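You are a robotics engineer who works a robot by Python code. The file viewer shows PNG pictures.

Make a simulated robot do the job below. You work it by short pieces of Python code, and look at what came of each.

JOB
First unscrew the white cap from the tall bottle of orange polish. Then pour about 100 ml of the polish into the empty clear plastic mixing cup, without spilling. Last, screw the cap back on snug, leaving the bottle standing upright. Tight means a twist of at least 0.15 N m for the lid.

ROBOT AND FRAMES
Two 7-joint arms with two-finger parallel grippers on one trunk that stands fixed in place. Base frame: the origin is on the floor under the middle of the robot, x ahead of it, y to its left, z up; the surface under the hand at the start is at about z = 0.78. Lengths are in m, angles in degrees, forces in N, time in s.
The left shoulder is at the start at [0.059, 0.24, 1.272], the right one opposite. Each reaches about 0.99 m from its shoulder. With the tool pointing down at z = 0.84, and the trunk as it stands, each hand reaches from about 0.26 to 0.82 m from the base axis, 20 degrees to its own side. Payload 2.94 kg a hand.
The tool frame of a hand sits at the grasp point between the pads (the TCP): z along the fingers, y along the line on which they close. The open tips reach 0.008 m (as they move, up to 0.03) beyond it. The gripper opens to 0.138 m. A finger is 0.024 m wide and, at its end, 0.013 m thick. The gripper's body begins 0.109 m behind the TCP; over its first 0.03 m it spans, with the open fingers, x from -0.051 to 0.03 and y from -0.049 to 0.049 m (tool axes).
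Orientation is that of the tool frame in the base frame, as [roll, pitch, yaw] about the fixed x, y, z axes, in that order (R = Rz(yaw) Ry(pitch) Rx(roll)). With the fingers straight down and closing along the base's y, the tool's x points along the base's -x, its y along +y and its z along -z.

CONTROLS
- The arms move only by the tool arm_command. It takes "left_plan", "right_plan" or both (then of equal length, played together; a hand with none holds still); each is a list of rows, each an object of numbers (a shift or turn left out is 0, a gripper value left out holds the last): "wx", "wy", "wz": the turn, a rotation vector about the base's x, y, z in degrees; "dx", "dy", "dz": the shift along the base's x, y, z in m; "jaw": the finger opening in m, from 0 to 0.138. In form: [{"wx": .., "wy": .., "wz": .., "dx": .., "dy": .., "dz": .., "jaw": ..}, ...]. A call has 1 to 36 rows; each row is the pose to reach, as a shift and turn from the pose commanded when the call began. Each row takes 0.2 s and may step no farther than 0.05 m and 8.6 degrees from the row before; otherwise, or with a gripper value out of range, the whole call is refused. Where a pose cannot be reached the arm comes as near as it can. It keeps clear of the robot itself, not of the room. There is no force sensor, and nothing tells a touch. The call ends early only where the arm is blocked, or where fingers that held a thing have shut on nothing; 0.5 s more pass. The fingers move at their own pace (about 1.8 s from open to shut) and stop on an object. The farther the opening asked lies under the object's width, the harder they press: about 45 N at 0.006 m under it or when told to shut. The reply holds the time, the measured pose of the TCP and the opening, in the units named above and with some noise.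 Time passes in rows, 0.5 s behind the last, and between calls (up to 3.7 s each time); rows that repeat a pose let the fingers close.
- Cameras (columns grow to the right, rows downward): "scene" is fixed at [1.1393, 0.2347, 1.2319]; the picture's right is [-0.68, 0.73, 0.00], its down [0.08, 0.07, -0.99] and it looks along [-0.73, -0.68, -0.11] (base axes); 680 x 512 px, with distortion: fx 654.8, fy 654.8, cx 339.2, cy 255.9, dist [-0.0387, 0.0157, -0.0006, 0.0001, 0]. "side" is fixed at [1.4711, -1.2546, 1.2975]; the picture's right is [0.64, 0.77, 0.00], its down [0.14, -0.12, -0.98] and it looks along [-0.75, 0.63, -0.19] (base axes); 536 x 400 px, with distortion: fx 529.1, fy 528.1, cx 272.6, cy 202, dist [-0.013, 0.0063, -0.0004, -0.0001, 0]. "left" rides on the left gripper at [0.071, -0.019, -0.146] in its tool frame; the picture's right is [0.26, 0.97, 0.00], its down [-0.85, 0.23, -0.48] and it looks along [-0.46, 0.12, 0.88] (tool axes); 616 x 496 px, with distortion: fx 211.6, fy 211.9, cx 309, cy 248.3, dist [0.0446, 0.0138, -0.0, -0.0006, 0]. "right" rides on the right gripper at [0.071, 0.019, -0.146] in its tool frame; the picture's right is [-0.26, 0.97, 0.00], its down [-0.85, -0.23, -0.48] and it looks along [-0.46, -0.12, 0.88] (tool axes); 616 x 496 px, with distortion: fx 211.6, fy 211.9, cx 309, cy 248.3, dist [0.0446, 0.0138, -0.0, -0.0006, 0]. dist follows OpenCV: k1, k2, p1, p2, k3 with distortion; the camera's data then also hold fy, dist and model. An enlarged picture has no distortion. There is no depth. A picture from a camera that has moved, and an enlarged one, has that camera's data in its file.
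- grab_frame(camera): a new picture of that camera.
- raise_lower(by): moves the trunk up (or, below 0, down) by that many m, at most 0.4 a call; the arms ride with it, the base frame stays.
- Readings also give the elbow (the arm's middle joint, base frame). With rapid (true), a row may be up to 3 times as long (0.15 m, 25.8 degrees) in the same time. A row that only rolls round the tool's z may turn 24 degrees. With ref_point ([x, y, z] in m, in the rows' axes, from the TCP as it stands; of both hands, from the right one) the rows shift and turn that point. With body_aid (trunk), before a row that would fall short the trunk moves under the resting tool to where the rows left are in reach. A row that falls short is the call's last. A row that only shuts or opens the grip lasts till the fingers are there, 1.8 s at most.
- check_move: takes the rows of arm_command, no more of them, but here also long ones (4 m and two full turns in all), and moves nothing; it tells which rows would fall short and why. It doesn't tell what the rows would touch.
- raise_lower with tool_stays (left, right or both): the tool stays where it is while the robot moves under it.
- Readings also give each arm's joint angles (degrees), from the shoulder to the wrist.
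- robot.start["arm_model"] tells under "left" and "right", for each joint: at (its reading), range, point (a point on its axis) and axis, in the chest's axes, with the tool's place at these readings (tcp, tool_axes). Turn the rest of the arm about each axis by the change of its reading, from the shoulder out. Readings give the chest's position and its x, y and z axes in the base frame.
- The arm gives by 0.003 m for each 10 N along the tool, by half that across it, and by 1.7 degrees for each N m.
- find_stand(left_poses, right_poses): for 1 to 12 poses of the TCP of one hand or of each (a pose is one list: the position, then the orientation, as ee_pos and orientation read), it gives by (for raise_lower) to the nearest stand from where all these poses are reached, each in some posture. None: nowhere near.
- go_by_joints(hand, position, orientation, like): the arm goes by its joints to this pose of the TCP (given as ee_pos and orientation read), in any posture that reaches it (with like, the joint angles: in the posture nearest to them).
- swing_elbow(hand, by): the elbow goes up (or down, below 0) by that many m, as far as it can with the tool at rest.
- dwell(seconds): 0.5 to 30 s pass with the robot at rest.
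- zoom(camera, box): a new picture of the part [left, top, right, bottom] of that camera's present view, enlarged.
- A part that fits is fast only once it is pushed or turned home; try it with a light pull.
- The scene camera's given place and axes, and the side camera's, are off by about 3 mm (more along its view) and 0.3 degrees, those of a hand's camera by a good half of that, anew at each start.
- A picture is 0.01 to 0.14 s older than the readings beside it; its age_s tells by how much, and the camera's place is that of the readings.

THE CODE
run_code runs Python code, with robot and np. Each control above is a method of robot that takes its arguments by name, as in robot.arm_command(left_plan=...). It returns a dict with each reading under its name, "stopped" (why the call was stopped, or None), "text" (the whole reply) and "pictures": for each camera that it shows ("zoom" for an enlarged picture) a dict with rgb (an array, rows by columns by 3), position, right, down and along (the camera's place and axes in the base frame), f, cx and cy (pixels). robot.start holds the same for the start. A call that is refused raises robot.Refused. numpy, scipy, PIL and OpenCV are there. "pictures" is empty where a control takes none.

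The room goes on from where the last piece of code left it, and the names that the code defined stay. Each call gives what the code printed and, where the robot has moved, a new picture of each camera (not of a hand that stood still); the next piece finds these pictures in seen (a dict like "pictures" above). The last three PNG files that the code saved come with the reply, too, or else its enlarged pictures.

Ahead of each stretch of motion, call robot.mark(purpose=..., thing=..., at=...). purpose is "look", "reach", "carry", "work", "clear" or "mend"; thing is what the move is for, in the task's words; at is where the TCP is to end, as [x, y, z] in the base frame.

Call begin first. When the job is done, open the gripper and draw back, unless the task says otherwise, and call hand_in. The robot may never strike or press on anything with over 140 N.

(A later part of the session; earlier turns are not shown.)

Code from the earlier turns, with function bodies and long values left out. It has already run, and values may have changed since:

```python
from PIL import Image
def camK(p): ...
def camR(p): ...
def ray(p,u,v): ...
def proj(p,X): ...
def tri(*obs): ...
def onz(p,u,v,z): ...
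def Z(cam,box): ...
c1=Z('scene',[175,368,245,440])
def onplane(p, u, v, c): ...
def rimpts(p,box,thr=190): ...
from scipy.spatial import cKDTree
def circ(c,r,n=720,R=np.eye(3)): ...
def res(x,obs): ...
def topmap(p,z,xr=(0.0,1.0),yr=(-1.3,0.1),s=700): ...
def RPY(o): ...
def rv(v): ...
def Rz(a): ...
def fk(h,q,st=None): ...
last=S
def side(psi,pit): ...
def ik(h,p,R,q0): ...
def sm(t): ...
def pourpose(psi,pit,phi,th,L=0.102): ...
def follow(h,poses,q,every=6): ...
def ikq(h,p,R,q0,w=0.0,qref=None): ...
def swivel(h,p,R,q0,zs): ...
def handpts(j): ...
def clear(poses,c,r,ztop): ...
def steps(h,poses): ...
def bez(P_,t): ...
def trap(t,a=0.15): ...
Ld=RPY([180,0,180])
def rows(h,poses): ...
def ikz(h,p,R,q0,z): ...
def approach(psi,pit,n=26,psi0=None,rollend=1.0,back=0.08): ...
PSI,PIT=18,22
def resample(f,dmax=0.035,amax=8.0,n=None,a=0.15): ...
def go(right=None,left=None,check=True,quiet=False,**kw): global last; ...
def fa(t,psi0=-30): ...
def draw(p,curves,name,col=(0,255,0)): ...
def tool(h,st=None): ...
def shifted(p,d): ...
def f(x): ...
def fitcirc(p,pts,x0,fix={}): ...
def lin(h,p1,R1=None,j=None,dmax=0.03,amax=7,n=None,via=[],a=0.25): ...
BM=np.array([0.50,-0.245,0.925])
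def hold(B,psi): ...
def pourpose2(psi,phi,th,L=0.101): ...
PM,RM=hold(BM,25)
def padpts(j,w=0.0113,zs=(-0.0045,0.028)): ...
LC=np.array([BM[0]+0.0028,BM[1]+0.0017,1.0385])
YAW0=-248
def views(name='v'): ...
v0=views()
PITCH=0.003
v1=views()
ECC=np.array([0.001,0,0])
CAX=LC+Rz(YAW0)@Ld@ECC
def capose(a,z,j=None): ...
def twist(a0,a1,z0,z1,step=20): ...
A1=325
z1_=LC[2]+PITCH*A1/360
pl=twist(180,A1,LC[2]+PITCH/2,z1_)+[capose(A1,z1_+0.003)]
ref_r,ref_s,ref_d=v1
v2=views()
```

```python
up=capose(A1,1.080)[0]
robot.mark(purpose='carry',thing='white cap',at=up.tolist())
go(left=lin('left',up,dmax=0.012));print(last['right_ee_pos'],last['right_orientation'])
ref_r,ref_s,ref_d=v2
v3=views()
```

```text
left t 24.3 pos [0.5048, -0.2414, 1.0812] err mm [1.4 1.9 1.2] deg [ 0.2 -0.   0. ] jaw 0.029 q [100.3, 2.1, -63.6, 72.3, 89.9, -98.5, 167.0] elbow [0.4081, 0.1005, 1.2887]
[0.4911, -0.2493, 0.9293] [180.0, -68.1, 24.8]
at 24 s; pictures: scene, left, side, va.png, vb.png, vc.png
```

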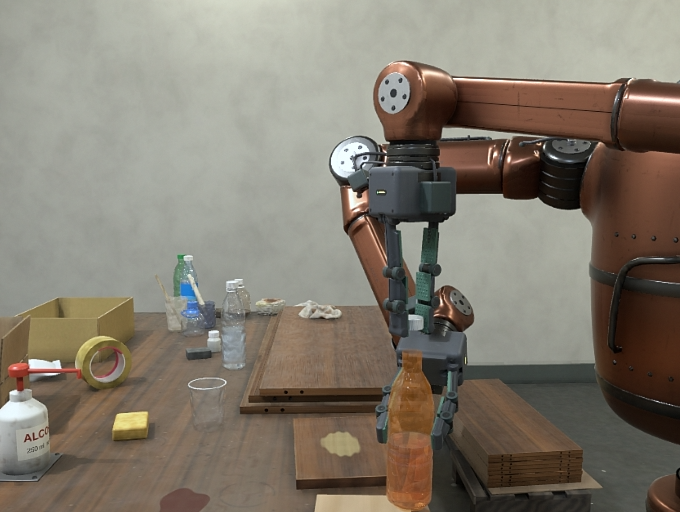

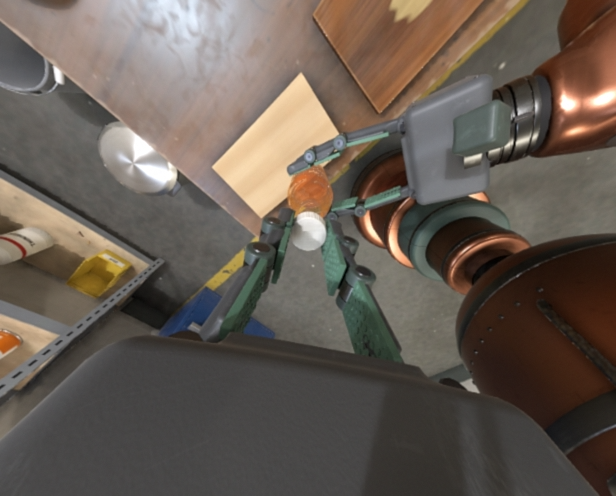

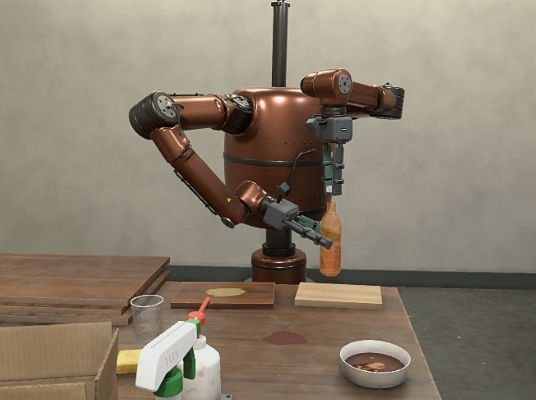

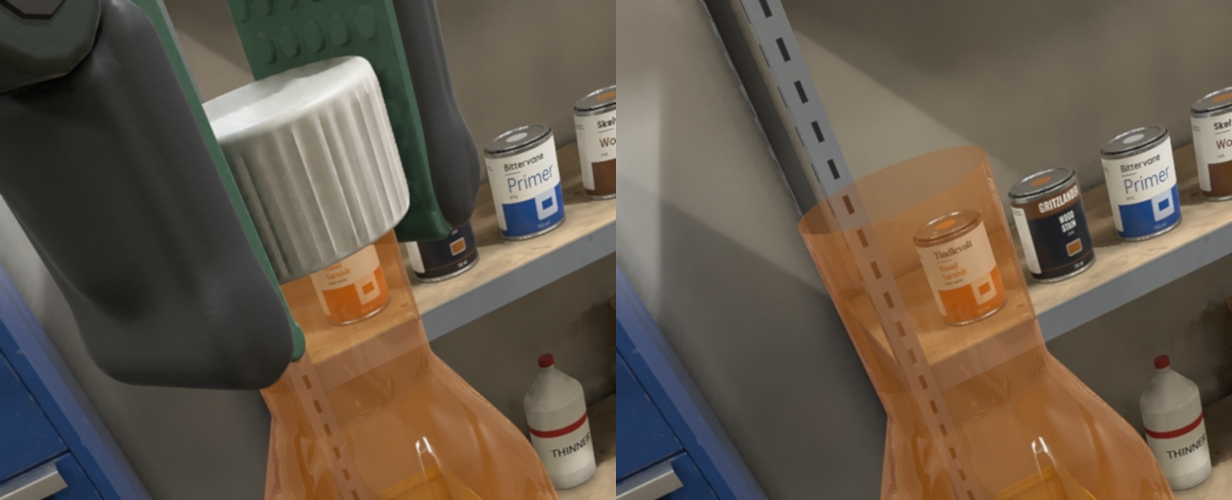

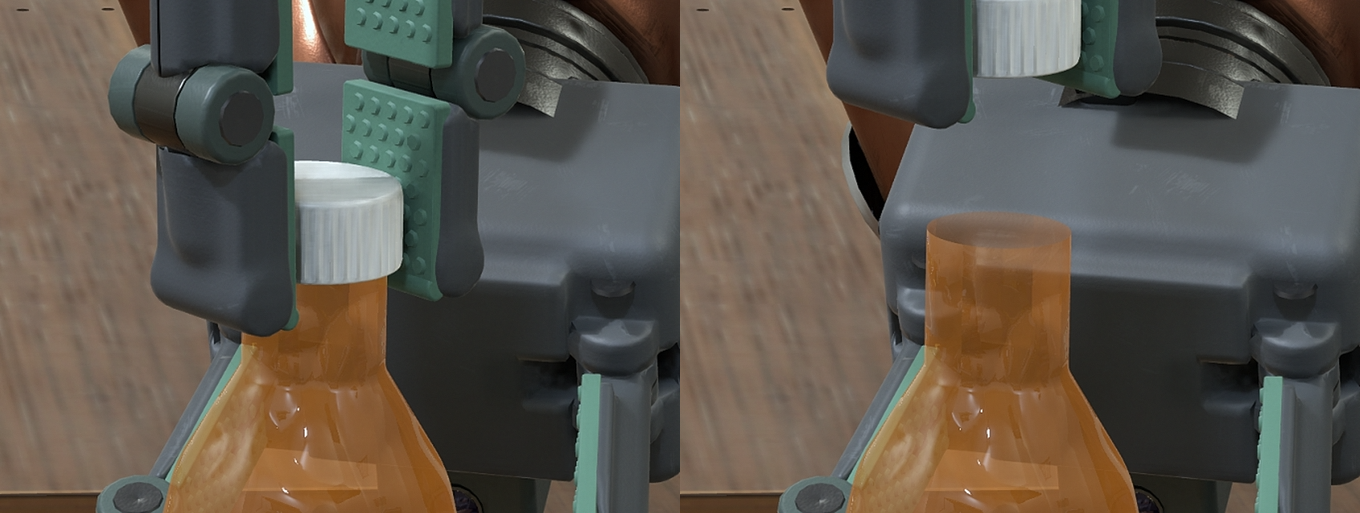

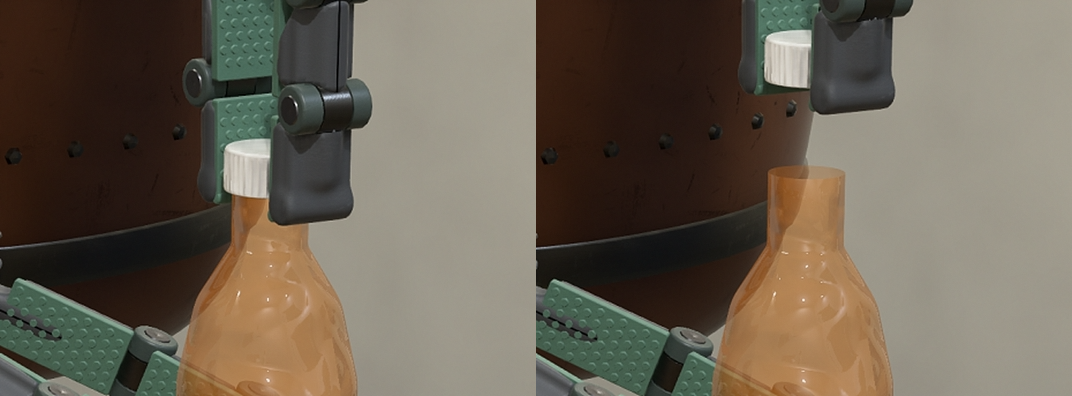

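```python
MO=RM.T@(np.array([0.5025,-0.2438,1.026])-PM);AX=RM.T@np.array([0,0,1.])
ref_mouth=v3
pz=np.array([0.781,0.794,0.90,0.91,0.9215,0.939,0.948,0.958,0.9815])-0.78;pr=np.array([0.018,0.0285,0.0286,0.0285,0.027,0.023,0.019,0.012,0.012])-0.0005
zz=np.linspace(pz[0],pz[-1],800);rr=np.interp(zz,pz,pr);dz=zz[1]-zz[0]
def Vup(h): return (np.pi*rr**2*dz)[zz<h].sum()*1e6
def Vtilt(th,head=0):
    t=np.radians(th);lev=pz[-1]*np.cos(t)-pr[-1]*np.sin(t)+head
    x=np.clip((lev-zz*np.cos(t))/np.sin(t)/rr,-1,1);return (rr**2*(np.pi/2+np.arcsin(x)+x*np.sqrt(1-x*x))*dz).sum()*1e6
print('V0',Vup(0.089),'full',Vup(0.3));print([(t,round(Vtilt(t))) for t in range(76,94)])
def Vcup(h,r0=0.0278,r1=0.0338,H=0.084):
    r=r0+(r1-r0)*h/H;return np.pi*h*(r0*r0+r0*r+r*r)/3*1e6
print([(h,round(Vcup(h/1000))) for h in range(10,50,4)])
CUP=np.array([0.446,-0.762,0.863]);PHI=-100;PS2=-27
pd=np.array([np.cos(np.radians(PHI)),np.sin(np.radians(PHI)),0]);ld=np.cross([0,0,1],pd)
def bpose(lip,th,psi=PS2):
    T=rv(ld*th);R=T@side(psi,PIT);return (np.array(lip)-T@(0.012*pd)-R@MO,R,None)
lip0=PM+RM@MO+0.012*pd;lip1=CUP+[0,0,0.028]-0.012*pd;TH1=74
def fc(t): return bpose(bez([lip0,lip0+[0,-0.2,0],lip1+[0.015,0.07,0.11],lip1],t),TH1*sm((t-0.25)/0.85)/sm(0.75/0.85),25+(PS2-25)*sm(t))
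pl=resample(fc,dmax=0.03,amax=5,a=0.25);print(len(pl),steps('right',pl))
def bottlepts(p,R):
    m=p+R@MO;a=R@AX;e1=R[:,1];e2=np.cross(a,e1);an=np.linspace(0,2*np.pi,24)
    return np.concatenate([m-a*(pz[-1]-z)+np.outer(np.cos(an),e1)*r+np.outer(np.sin(an),e2)*r for z,r in zip(zz[::-15],rr[::-15]+.0005)])
rimT=cKDTree(circ(CUP,0.035,100))
def report(pl):
    for p,R,_ in pl:
        Bp=bottlepts(p,R);H=p+handpts(0.057)@R.T
        print(p.round(3),'tilt %.0f'%np.degrees(np.arccos((R@AX)[2])),'bottle low %.3f'%Bp[:,2].min(),'rim %.3f'%rimT.query(Bp)[0].min(),'hand low',H[H[:,2].argmin()].round(3),'hand-rim %.3f'%rimT.query(H)[0].min())
report(pl[2::3]+[pl[-1],bpose(lip1-[0,0,0.008],90)])
follow('right',pl+[bpose(lip1,92)],last['right_joint angles'],5)
print(robot.check_move(right_plan=rows('right',pl+[bpose(lip1,92)]))['text'])
```

```text
V0 206.71211073960635 full 397.2045426332315
[(76, 319), (77, 309), (78, 297), (79, 284), (80, 269), (81, 253), (82, 236), (83, 218), (84, 200), (85, 181), (86, 162), (87, 144), (88, 126), (89, 108), (90, 91), (91, 75), (92, 59), (93, 46)]
[(10, 25), (14, 35), (18, 46), (22, 56), (26, 67), (30, 79), (34, 90), (38, 102), (42, 113), (46, 125)]
31 (np.float64(0.0298), np.float64(4.97))
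[ 0.49  -0.267  0.929] tilt 0 bottle low 0.826 rim 0.441 hand low [ 0.491 -0.235  0.911] hand-rim 0.350
[ 0.488 -0.319  0.928] tilt 0 bottle low 0.825 rim 0.388 hand low [ 0.49  -0.287  0.91 ] hand-rim 0.308
[ 0.483 -0.402  0.924] tilt 0 bottle low 0.821 rim 0.304 hand low [ 0.513 -0.452  0.905] hand-rim 0.245
[ 0.476 -0.48   0.914] tilt 7 bottle low 0.810 rim 0.228 hand low [ 0.496 -0.532  0.89 ] hand-rim 0.193
[ 0.472 -0.523  0.909] tilt 19 bottle low 0.806 rim 0.182 hand low [ 0.484 -0.571  0.873] hand-rim 0.153
[ 0.468 -0.554  0.906] tilt 32 bottle low 0.809 rim 0.145 hand low [ 0.475 -0.594  0.86 ] hand-rim 0.123
[ 0.464 -0.582  0.906] tilt 45 bottle low 0.819 rim 0.110 hand low [ 0.466 -0.61   0.851] hand-rim 0.099
[ 0.46  -0.611  0.902] tilt 59 bottle low 0.829 rim 0.072 hand low [ 0.458 -0.625  0.843] hand-rim 0.079
[ 0.455 -0.637  0.893] tilt 69 bottle low 0.830 rim 0.038 hand low [ 0.452 -0.64   0.832] hand-rim 0.065
[ 0.452 -0.651  0.881] tilt 74 bottle low 0.825 rim 0.016 hand low [ 0.449 -0.649  0.82 ] hand-rim 0.059
[ 0.452 -0.652  0.88 ] tilt 74 bottle low 0.824 rim 0.014 hand low [ 0.449 -0.65   0.819] hand-rim 0.058
[ 0.452 -0.653  0.899] tilt 90 bottle low 0.866 rim 0.017 hand low [ 0.457 -0.657  0.838] hand-rim 0.064
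   1 [  62.   87. -117.  125.  -63.  -45.  -40.] 0.0 elbow [ 0.19 -0.6   1.27] wrist [ 0.27 -0.36  1.03]
   6 [  61.   95. -116.  119.  -76.  -41.  -23.] 0.0 elbow [ 0.14 -0.61  1.3 ] wrist [ 0.27 -0.43  1.02]
   11 [  56.  100. -118.  110.  -80.  -48.   -2.] 0.0 elbow [ 0.11 -0.61  1.31] wrist [ 0.24 -0.52  1.  ]
   16 [  53.  101. -118.  105.  -79.  -52.   25.] 0.0 elbow [ 0.1  -0.61  1.31] wrist [ 0.23 -0.55  0.99]
   21 [  54.  103. -118.   99.  -86.  -47.   59.] 0.0 elbow [ 0.09 -0.61  1.32] wrist [ 0.22 -0.6   1.  ]
   26 [  54.  102. -118.   88. -100.  -48.   96.] 0.0 elbow [ 0.1  -0.61  1.31] wrist [ 0.22 -0.66  0.99]
   31 [  51.   98. -119.   78. -107.  -62.  127.] 0.0 elbow [ 0.11 -0.61  1.3 ] wrist [ 0.21 -0.71  0.98]
every row is in reach
at 24 s; pictures: scene, side
```

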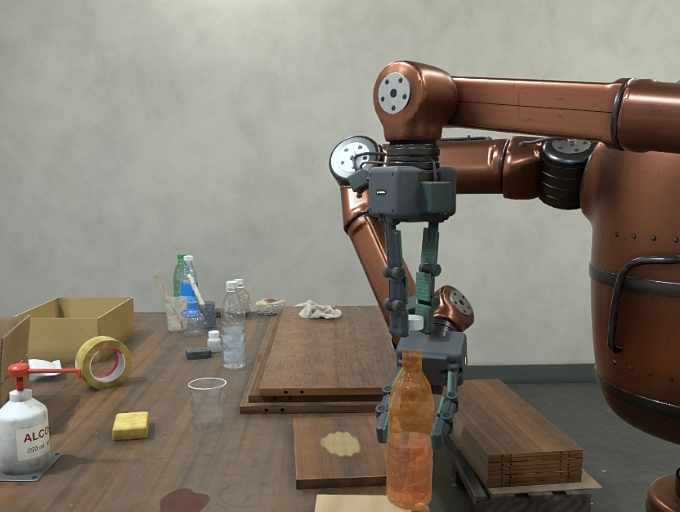

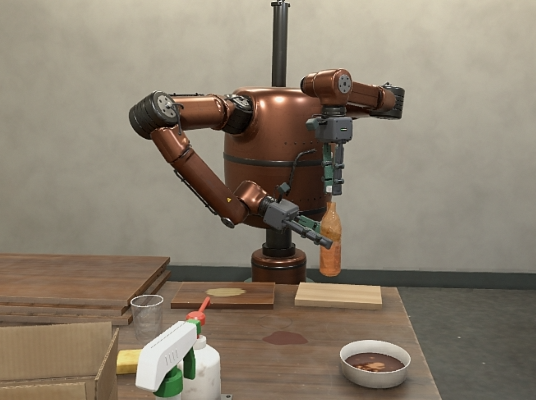

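```python
lip1=CUP+[0,0,0.031]-0.012*pd
def fc(t): return bpose(bez([lip0,lip0+[0.005,-0.2,0.03],lip1+[0.02,0.07,0.14],lip1],t),TH1*sm((t-0.25)/0.85)/sm(0.75/0.85),25+(PS2-25)*sm(t))
pl=resample(fc,dmax=0.03,amax=5.5,a=0.25);print(len(pl),steps('right',pl))
print(min(bottlepts(p,R)[:,2].min() for p,R,_ in pl),[(p+R@MO).round(3).tolist() for p,R,_ in pl[:6]])
lev0=dict(scene=Z('scene',[370,335,455,512]),side=Z('side',[305,195,357,282]))
robot.mark(purpose='carry',thing='bottle of orange polish',at=pl[-1][0].tolist())
go(pl)
def pv():
    a=Z('scene',[165,335,330,450]);b=Z('side',[115,265,235,345]);c=Z('right',[150,0,450,280])
    return a,b,c
w0=pv()
```

```text
29 (np.float64(0.0298), np.float64(5.47))
0.8268069779422766 [[0.503, -0.246, 1.026], [0.503, -0.252, 1.027], [0.503, -0.262, 1.029], [0.503, -0.277, 1.03], [0.503, -0.295, 1.032], [0.503, -0.318, 1.035]]
right t 31.3 pos [0.4498, -0.6529, 0.8838] err mm [-2.1 -0.7  1. ] deg [-0.2 -0.1 -0. ] jaw 0.0572 q [52.9, 99.5, -120.5, 82.9, -101.9, -52.7, 104.4] elbow [0.1111, -0.6143, 1.3017]
at 31 s; pictures: scene, right, side, 111_zoom.png, 112_zoom.png, 113_zoom.png
```

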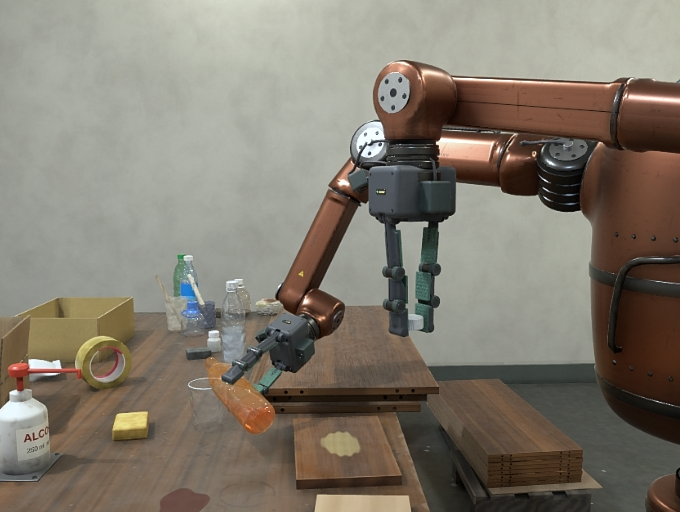

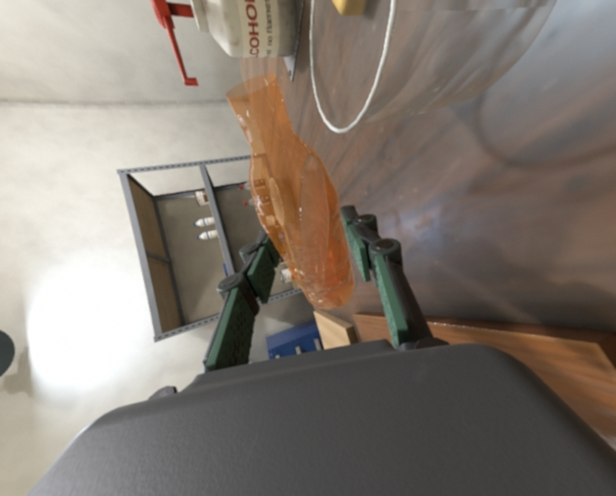

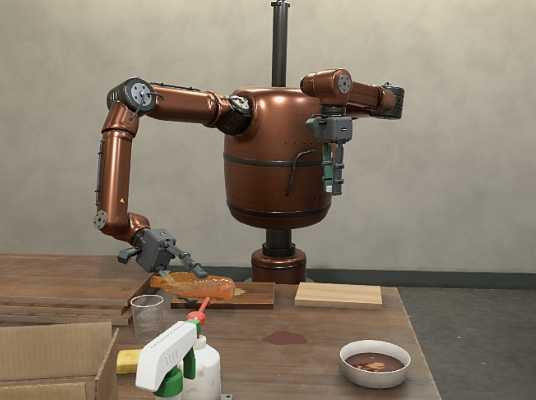

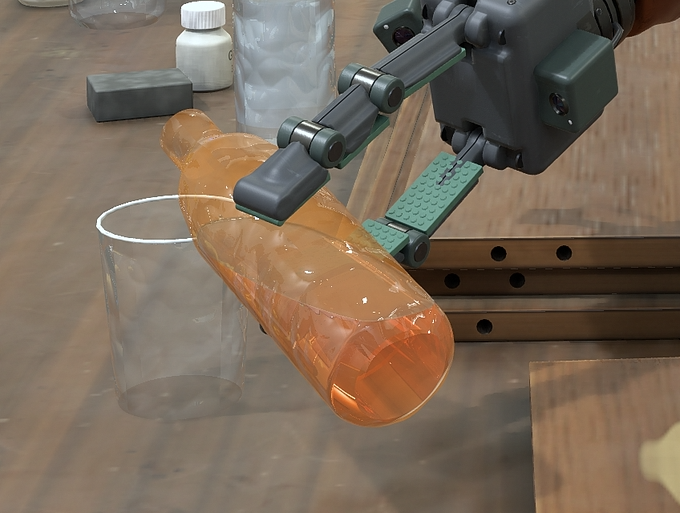

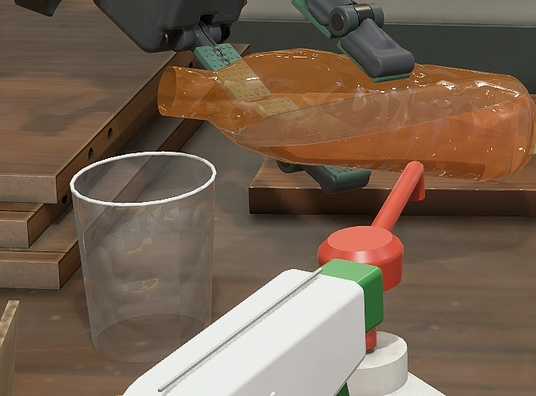

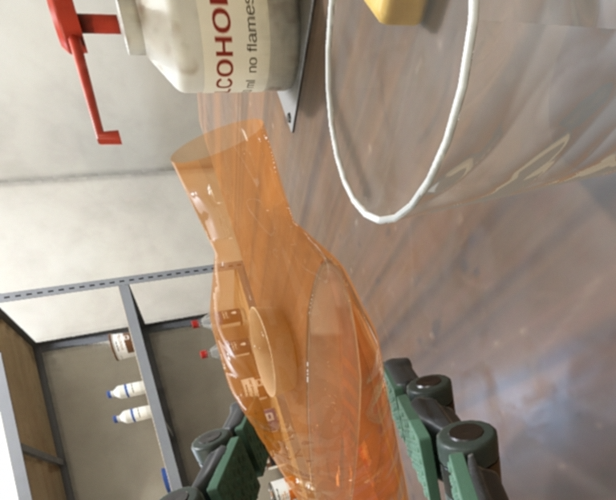

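```python
a,b,c=w0
m_,_=tri((a,184,132),(b,166,91));r_,_=tri((a,166.5,219),(b,143,178));bt,_=tri((a,392,368),(b,528,127))
print(m_,r_,'along',(m_-r_)@pd,'across',(m_-r_)@ld,'up',(m_-r_)[2])
print(proj(a,onz(c1,321,111,0.866)))
pR,RR=tool('right');print('tilt',np.degrees(np.arccos((RR@AX)[2])))
draw(c,[circ(CUP,0.0345,60),bottlepts(pR,RR)[:24],(pR+RR@MO+rv(ld*74)@pd*0.012)-np.outer(np.linspace(0,0.11,12),[0,0,1])],'a.png')
n_=Z('right',[190,30,330,170]);Image.fromarray(np.hstack([v3[0]['rgb'],n_['rgb']])).save('b.png')
```

```text
[ 0.4477 -0.7433  0.9073] [ 0.4478 -0.7578  0.8649] along -0.014224987551888092 across -0.0026597280243212543 up 0.04243387750298233
[[175.3129 219.2461]]
tilt 73.79435521829873
at 31 s; pictures: a.png, b.png
```

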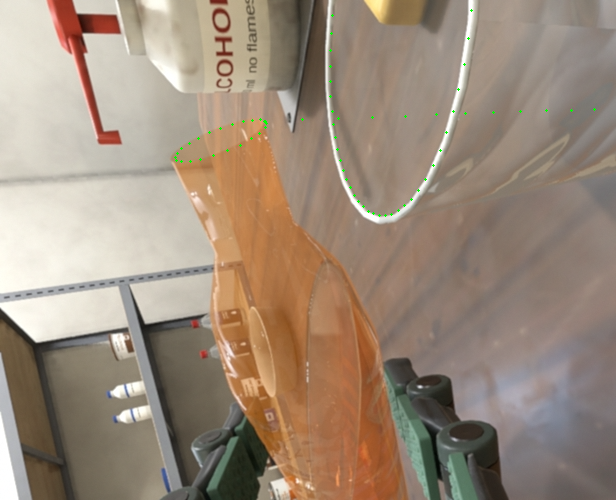

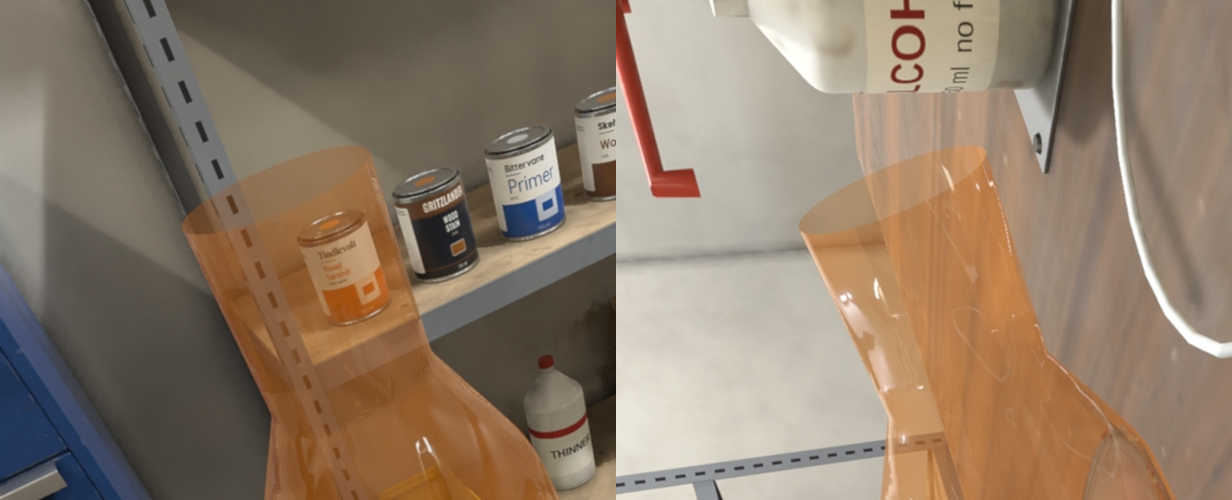

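```python
lip2=CUP+[0,0,0.021]-0.010*pd+0.001*ld
ths=list(74+np.cumsum([0.6,1.2,1.6,1.6,1.4,1.0,0.7,0.5]));ths+=list(np.linspace(ths[-1],86.5,13)[1:])
pl=[bpose(lip1+(lip2-lip1)*sm((t-74)/10),t) for t in ths]
robot.mark(purpose='work',thing='polish into the mixing cup',at=bpose(lip2,89)[0].tolist())
go(pl);pR,RR=tool('right');print('tilt',np.degrees(np.arccos((RR@AX)[2])))
def pv():
    a=Z('scene',[175,355,245,440]);b=Z('side',[120,268,200,345]);c=Z('right',[200,0,560,220])
    return a,b,c
w1=pv()
```

```text
right t 35.7 pos [0.4523, -0.6543, 0.8947] err mm [-0.2 -0.1  0.6] deg [-0.2 -0.  -0. ] jaw 0.0572 q [51.5, 98.0, -120.1, 78.5, -105.3, -59.7, 120.1] elbow [0.1146, -0.617, 1.2911]
tilt 86.2889236197256
at 36 s; pictures: scene, right, side, 118_zoom.png, 119_zoom.png, 120_zoom.png
```

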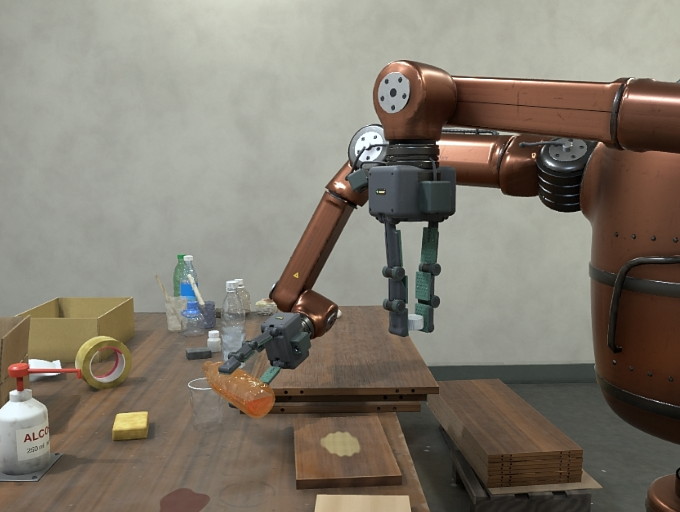

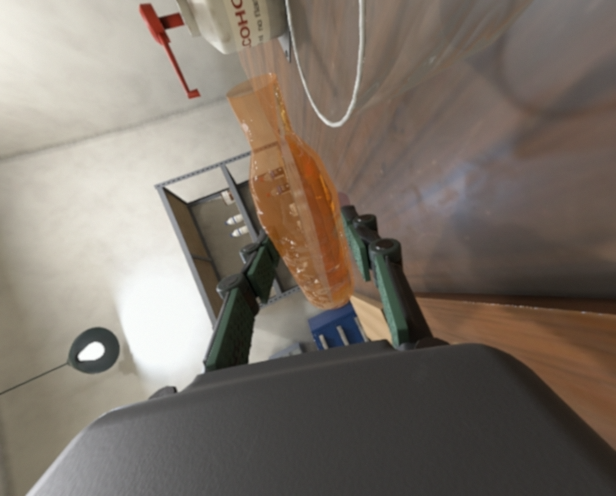

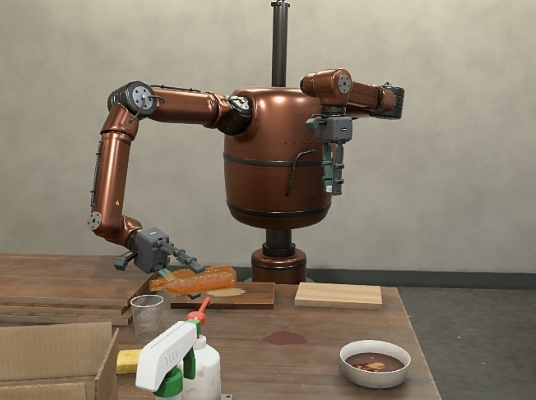

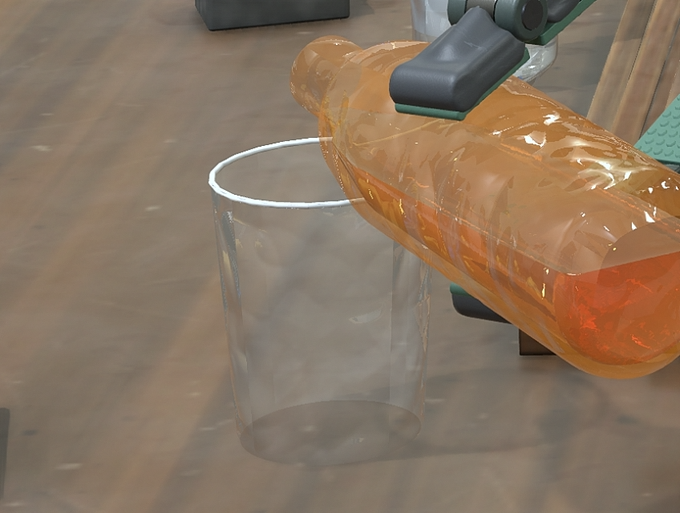

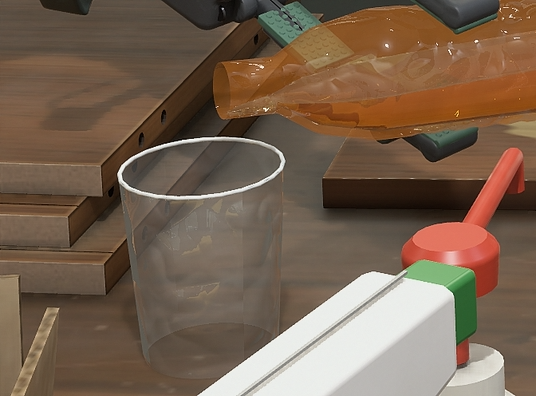

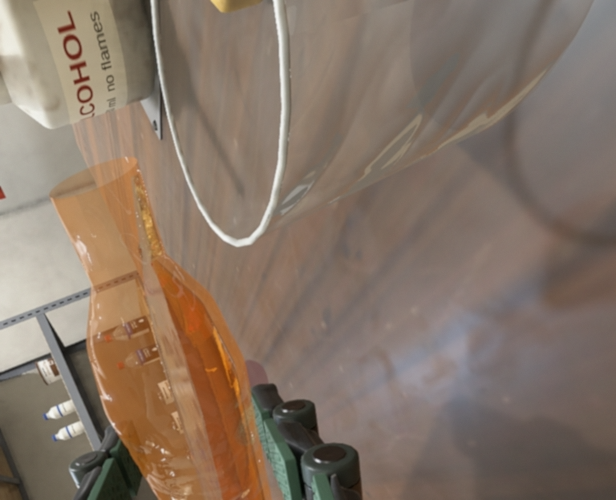

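```python
lip3=CUP+[0,0,0.020]-0.006*pd
pl=[bpose(lip2+(lip3-lip2)*s,86.5+2.5*s) for s in np.linspace(0,1,7)[1:]]
go(pl,check=False);pR,RR=tool('right');print('tilt',np.degrees(np.arccos((RR@AX)[2])))
w2=pv()
```

```text
right t 40.9 pos [0.448, -0.6573, 0.8975] err mm [-2.7  1.2  0.2] deg [-0.2  0.3  0. ] jaw 0.0572 q [50.9, 97.7, -120.1, 77.1, -105.9, -61.5, 123.5] elbow [0.1168, -0.6144, 1.2874]
tilt 88.74379938380282
at 41 s; pictures: scene, right, side, 123_zoom.png, 124_zoom.png, 125_zoom.png
```

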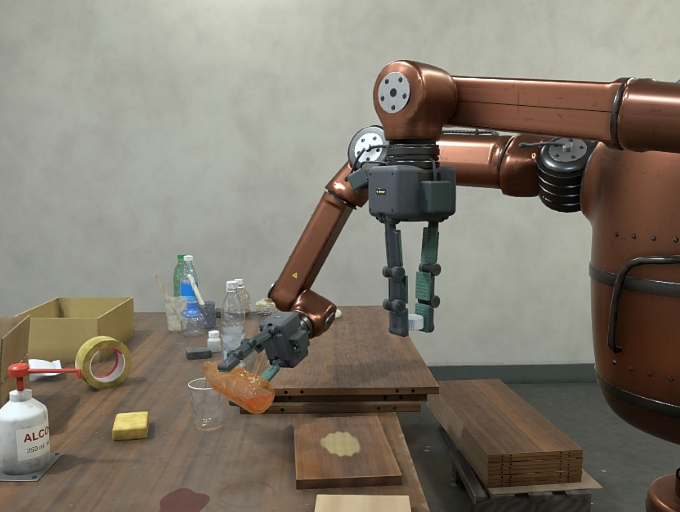

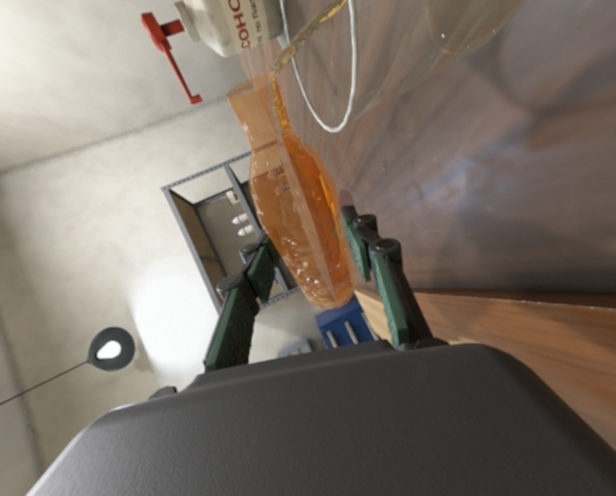

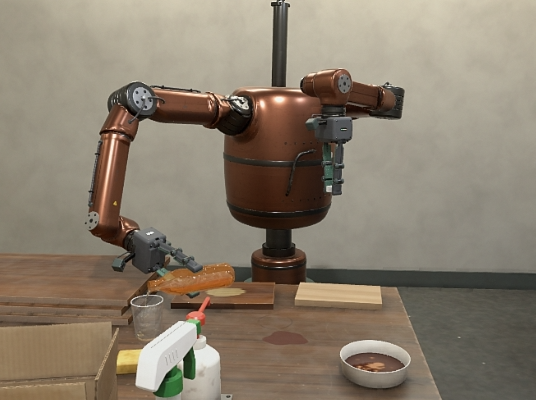

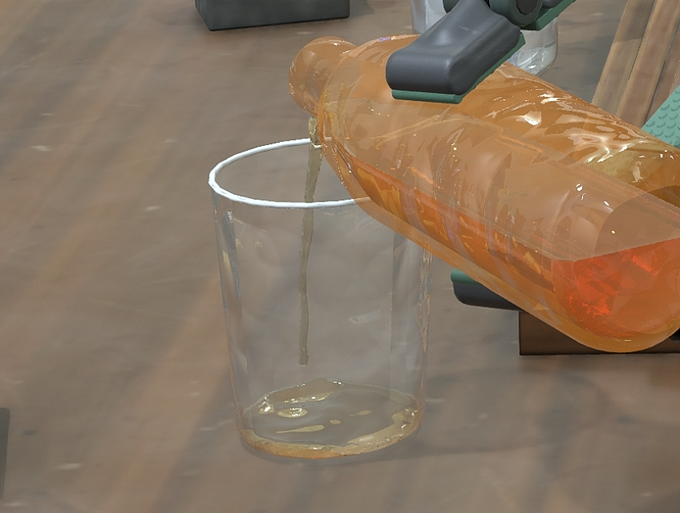

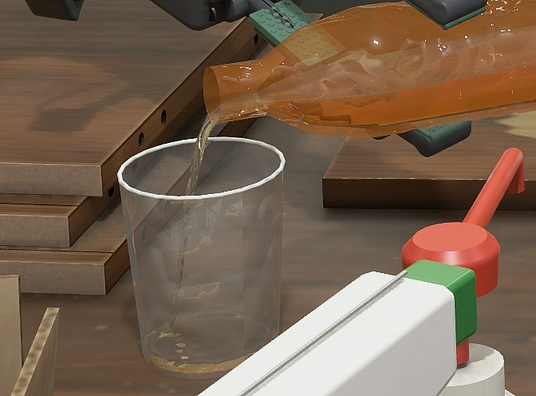

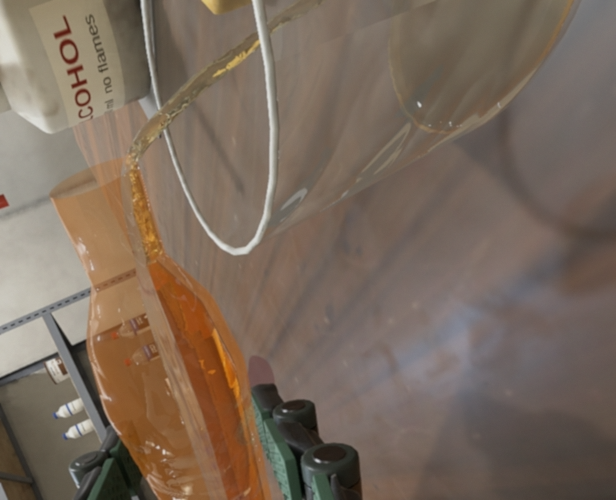

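```python
pl=[bpose(lip3,89+1.5*s) for s in np.linspace(0,1,9)[1:]]
go(pl,check=False);pR,RR=tool('right');print('tilt',np.degrees(np.arccos((RR@AX)[2])))
w3=pv()
```

```text
right t 46.4 pos [0.4491, -0.6578, 0.9005] err mm [-1.6  1.1  0.6] deg [-0.2  0.  -0. ] jaw 0.0572 q [50.5, 97.5, -119.9, 76.7, -105.7, -62.7, 124.8] elbow [0.119, -0.6144, 1.2875]
tilt 90.33638277212316
at 46 s; pictures: scene, side, 128_zoom.png, 129_zoom.png, 130_zoom.png
```

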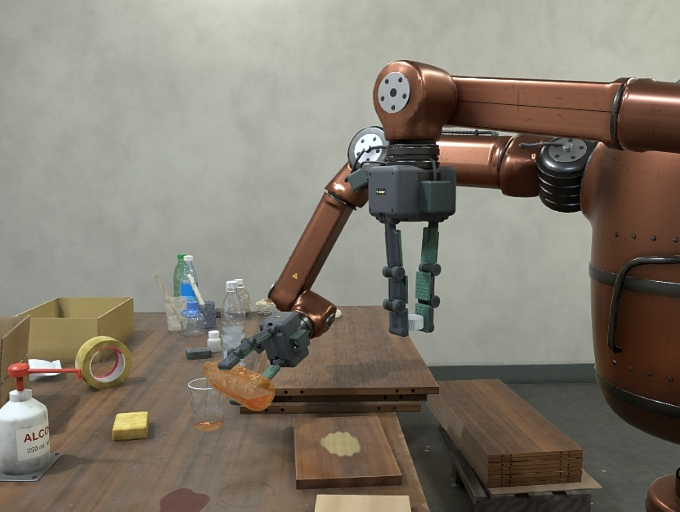

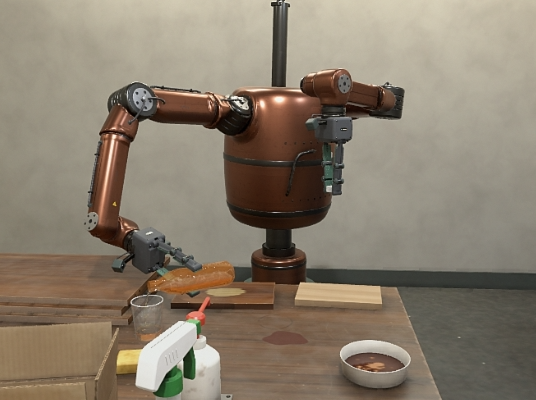

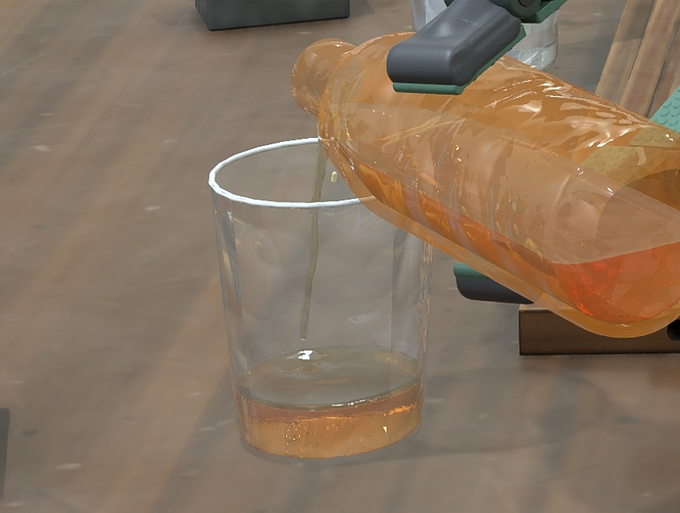

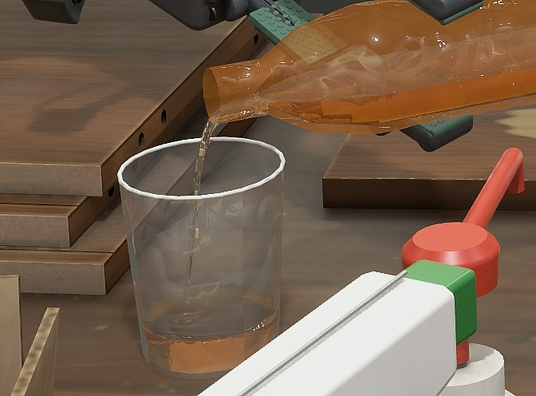

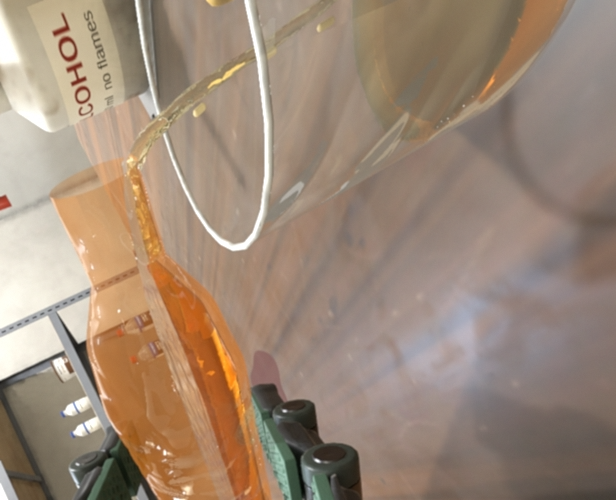

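```python
CS=np.array([0.4405,-0.7605])   # cup's axis as the scene camera sees it
def front_z(p,u,v,r):
    o,d=ray(p,u,v);oc=o[:2]-CS;a_=d[:2]@d[:2];b_=2*oc@d[:2];c_=oc@oc-r*r
    t=(-b_-np.sqrt(b_*b_-4*a_*c_))/(2*a_);return (o+t*d)[2]
def Vc(h): return Vcup(h,0.027,0.0329)
def level(p):
    im=p['rgb'].astype(float);s=((im[...,0]-im[...,2])/(im[...,0]+1))[:,325:365];s=np.median(s,1)
    m=s[260:475]>0.45;v=np.nonzero(m)[0]+260;top,bot=v.min(),v.max()
    zb=front_z(p,345,456.5,0.027);h=front_z(p,345,top-1,0.028)-zb;h=front_z(p,345,top-1,0.027+0.07*h)-zb
    return top,bot,round(h*1000,1),round(Vc(h),1)
print(level(w3[0]))
pl=[bpose(lip3,90.5+1.5*s) for s in np.linspace(0,1,9)[1:]]
go(pl,check=False);pR,RR=tool('right');print('tilt',np.degrees(np.arccos((RR@AX)[2])))
w4=pv();print(level(w4[0]))
```

```text
(np.int64(409), np.int64(454), np.float64(15.8), np.float64(37.8))
right t 51.9 pos [0.4496, -0.66, 0.9026] err mm [-1.  -0.6  0.2] deg [-0.1  0.1 -0.1] jaw 0.0572 q [50.3, 97.4, -119.8, 75.9, -106.2, -63.6, 127.1] elbow [0.1159, -0.6141, 1.2906]
tilt 91.91423031359236
(np.int64(379), np.int64(454), np.float64(25.6), np.float64(62.6))
at 52 s; pictures: scene, right, side, 133_zoom.png, 134_zoom.png, 135_zoom.png
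```

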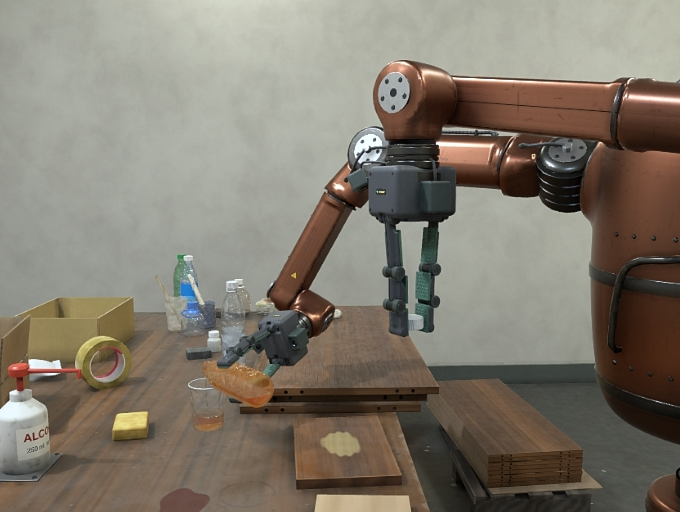

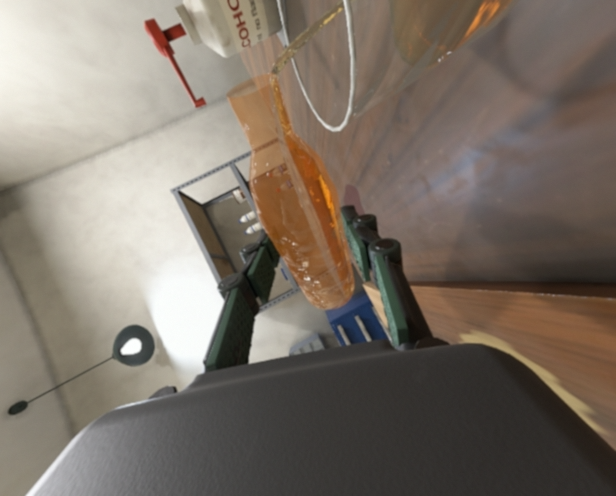

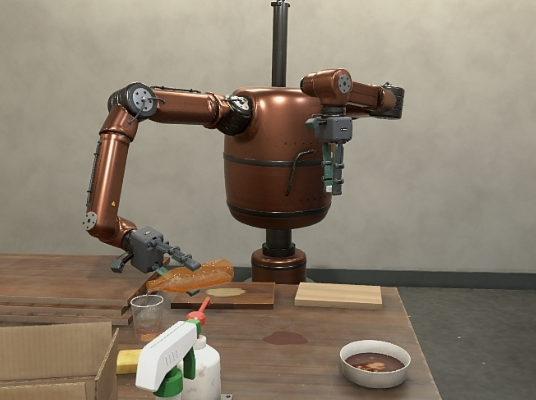

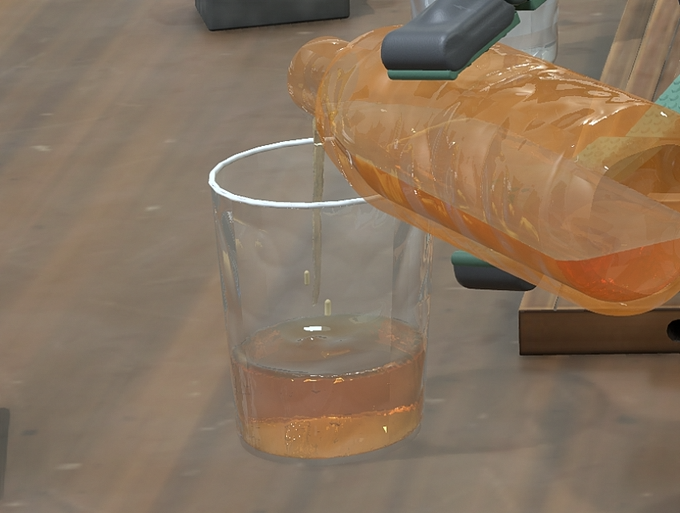

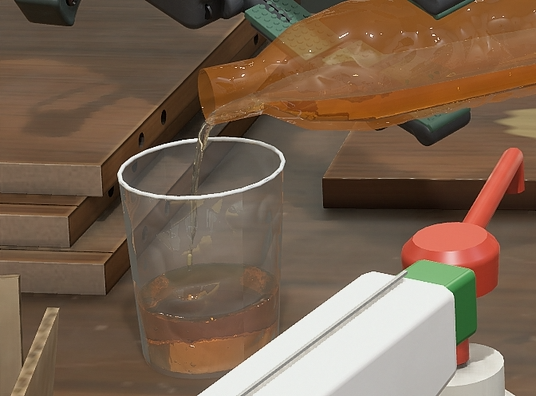

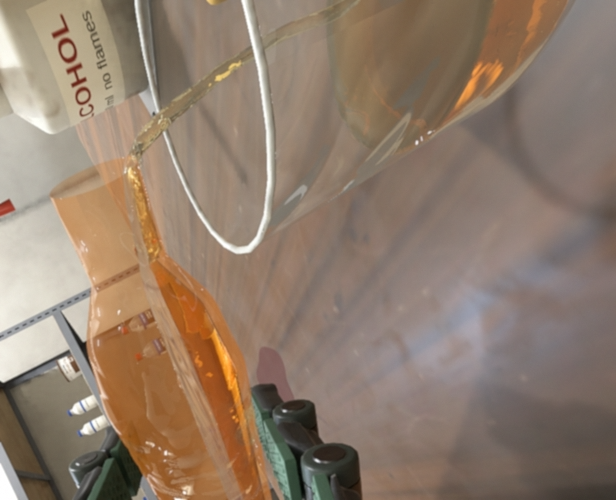

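```python
th=93.4
go([bpose(lip3,92+(th-92)*s) for s in np.linspace(0,1,9)[1:]],check=False,quiet=True)
log=[]
for k in range(8):
    V=level(Z('scene',[175,355,245,440]));log.append((last['time_s'],V));V=V[3]
    if V>=95.5 or V<60:break
    last=robot.dwell(seconds=float(np.clip((97-V)/4.5,0.5,2.0)))
print(log)
pl=[bpose(lip3+np.array([0,0,0.008])*sm(s),th+(77-th)*trap(s,0.3)) for s in np.linspace(0,1,8)[1:]]
go(pl,check=False)
w5=pv();print(level(w5[0]))
```

```text
[(57.8, (np.int64(347), np.int64(454), np.float64(36.0), np.float64(90.3))), (59.4, (np.int64(340), np.int64(454), np.float64(38.2), np.float64(96.6)))]
right t 61.3 pos [0.4503, -0.6582, 0.8862] err mm [-0.6 -0.6  1.3] deg [ 0.   0.2 -0.1] jaw 0.0572 q [51.2, 99.3, -118.6, 81.0, -104.2, -53.9, 109.9] elbow [0.1067, -0.6145, 1.2995]
(np.int64(417), np.int64(424), np.float64(13.2), np.float64(31.4))
at 61 s; pictures: scene, right, side, 142_zoom.png, 143_zoom.png, 144_zoom.png
```

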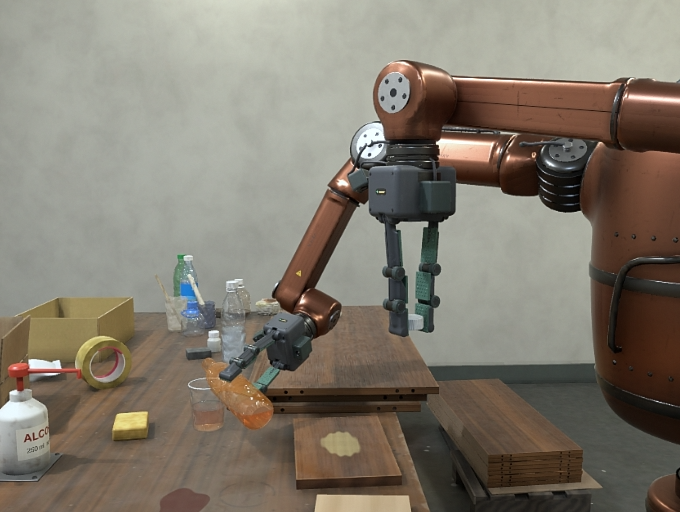

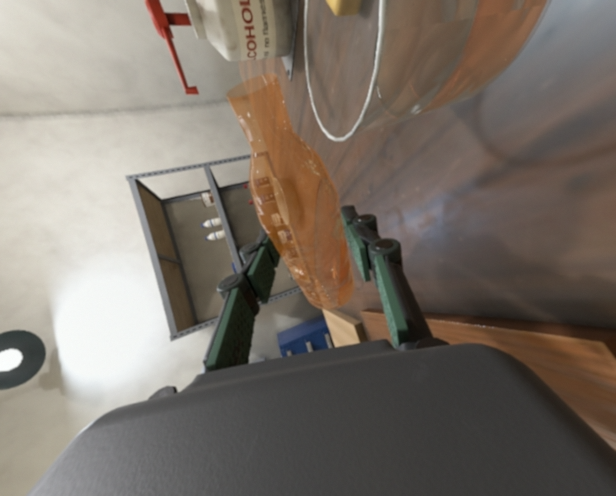

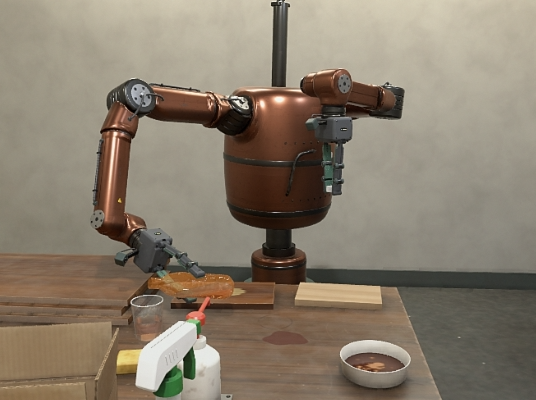

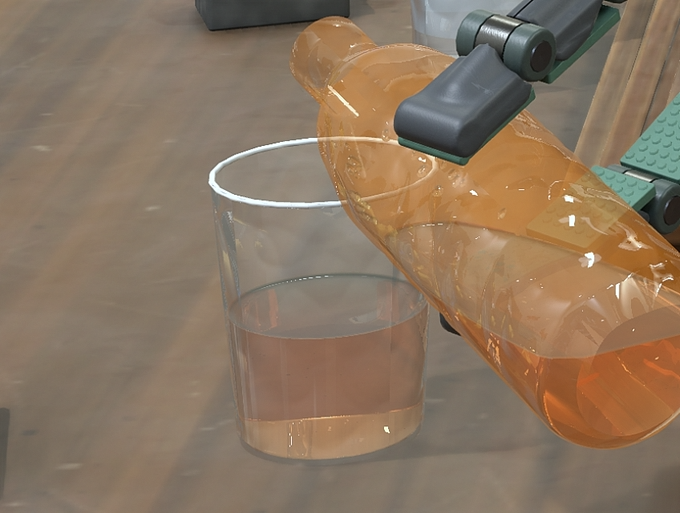

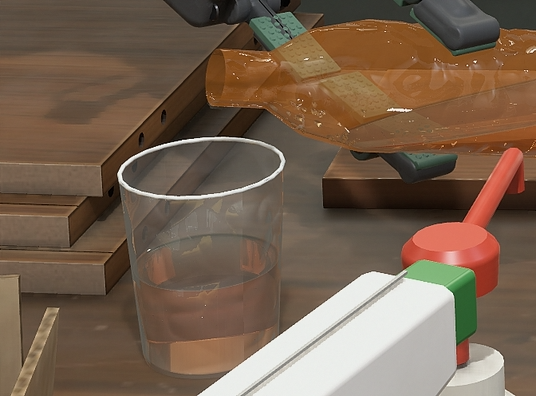

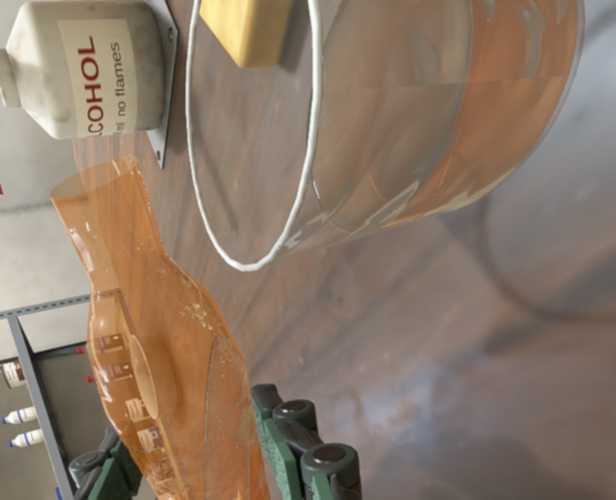

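```python
p=w5[0]
print(fitcirc(p,[(229,313),(250,290),(320,273),(385,277),(426,305),(390,328),(320,338),(260,334)],[CS[0],CS[1],0.82,0.03],{0:CS[0]}))
print(fitcirc(p,[(243,438),(270,453),(315,458),(365,452),(400,440),(419,424)],[CS[0],CS[1],0.78,0.027],{0:CS[0]}))
q=Z('scene',[183,388,233,436]);q2=Z('side',[125,305,170,342])
```

```text
(array([ 0.4405, -0.7593,  0.8222,  0.0306]), array([-0.6,  0.8,  1.4, -1.1, -0.2,  1. , -0.2,  0.4]))
(array([ 0.4405, -0.7595,  0.7833,  0.0276]), array([-0.1,  0.1,  0.4, -0.1, -0.4,  0.2]))
at 61 s; pictures: 146_zoom.png, 147_zoom.png
```

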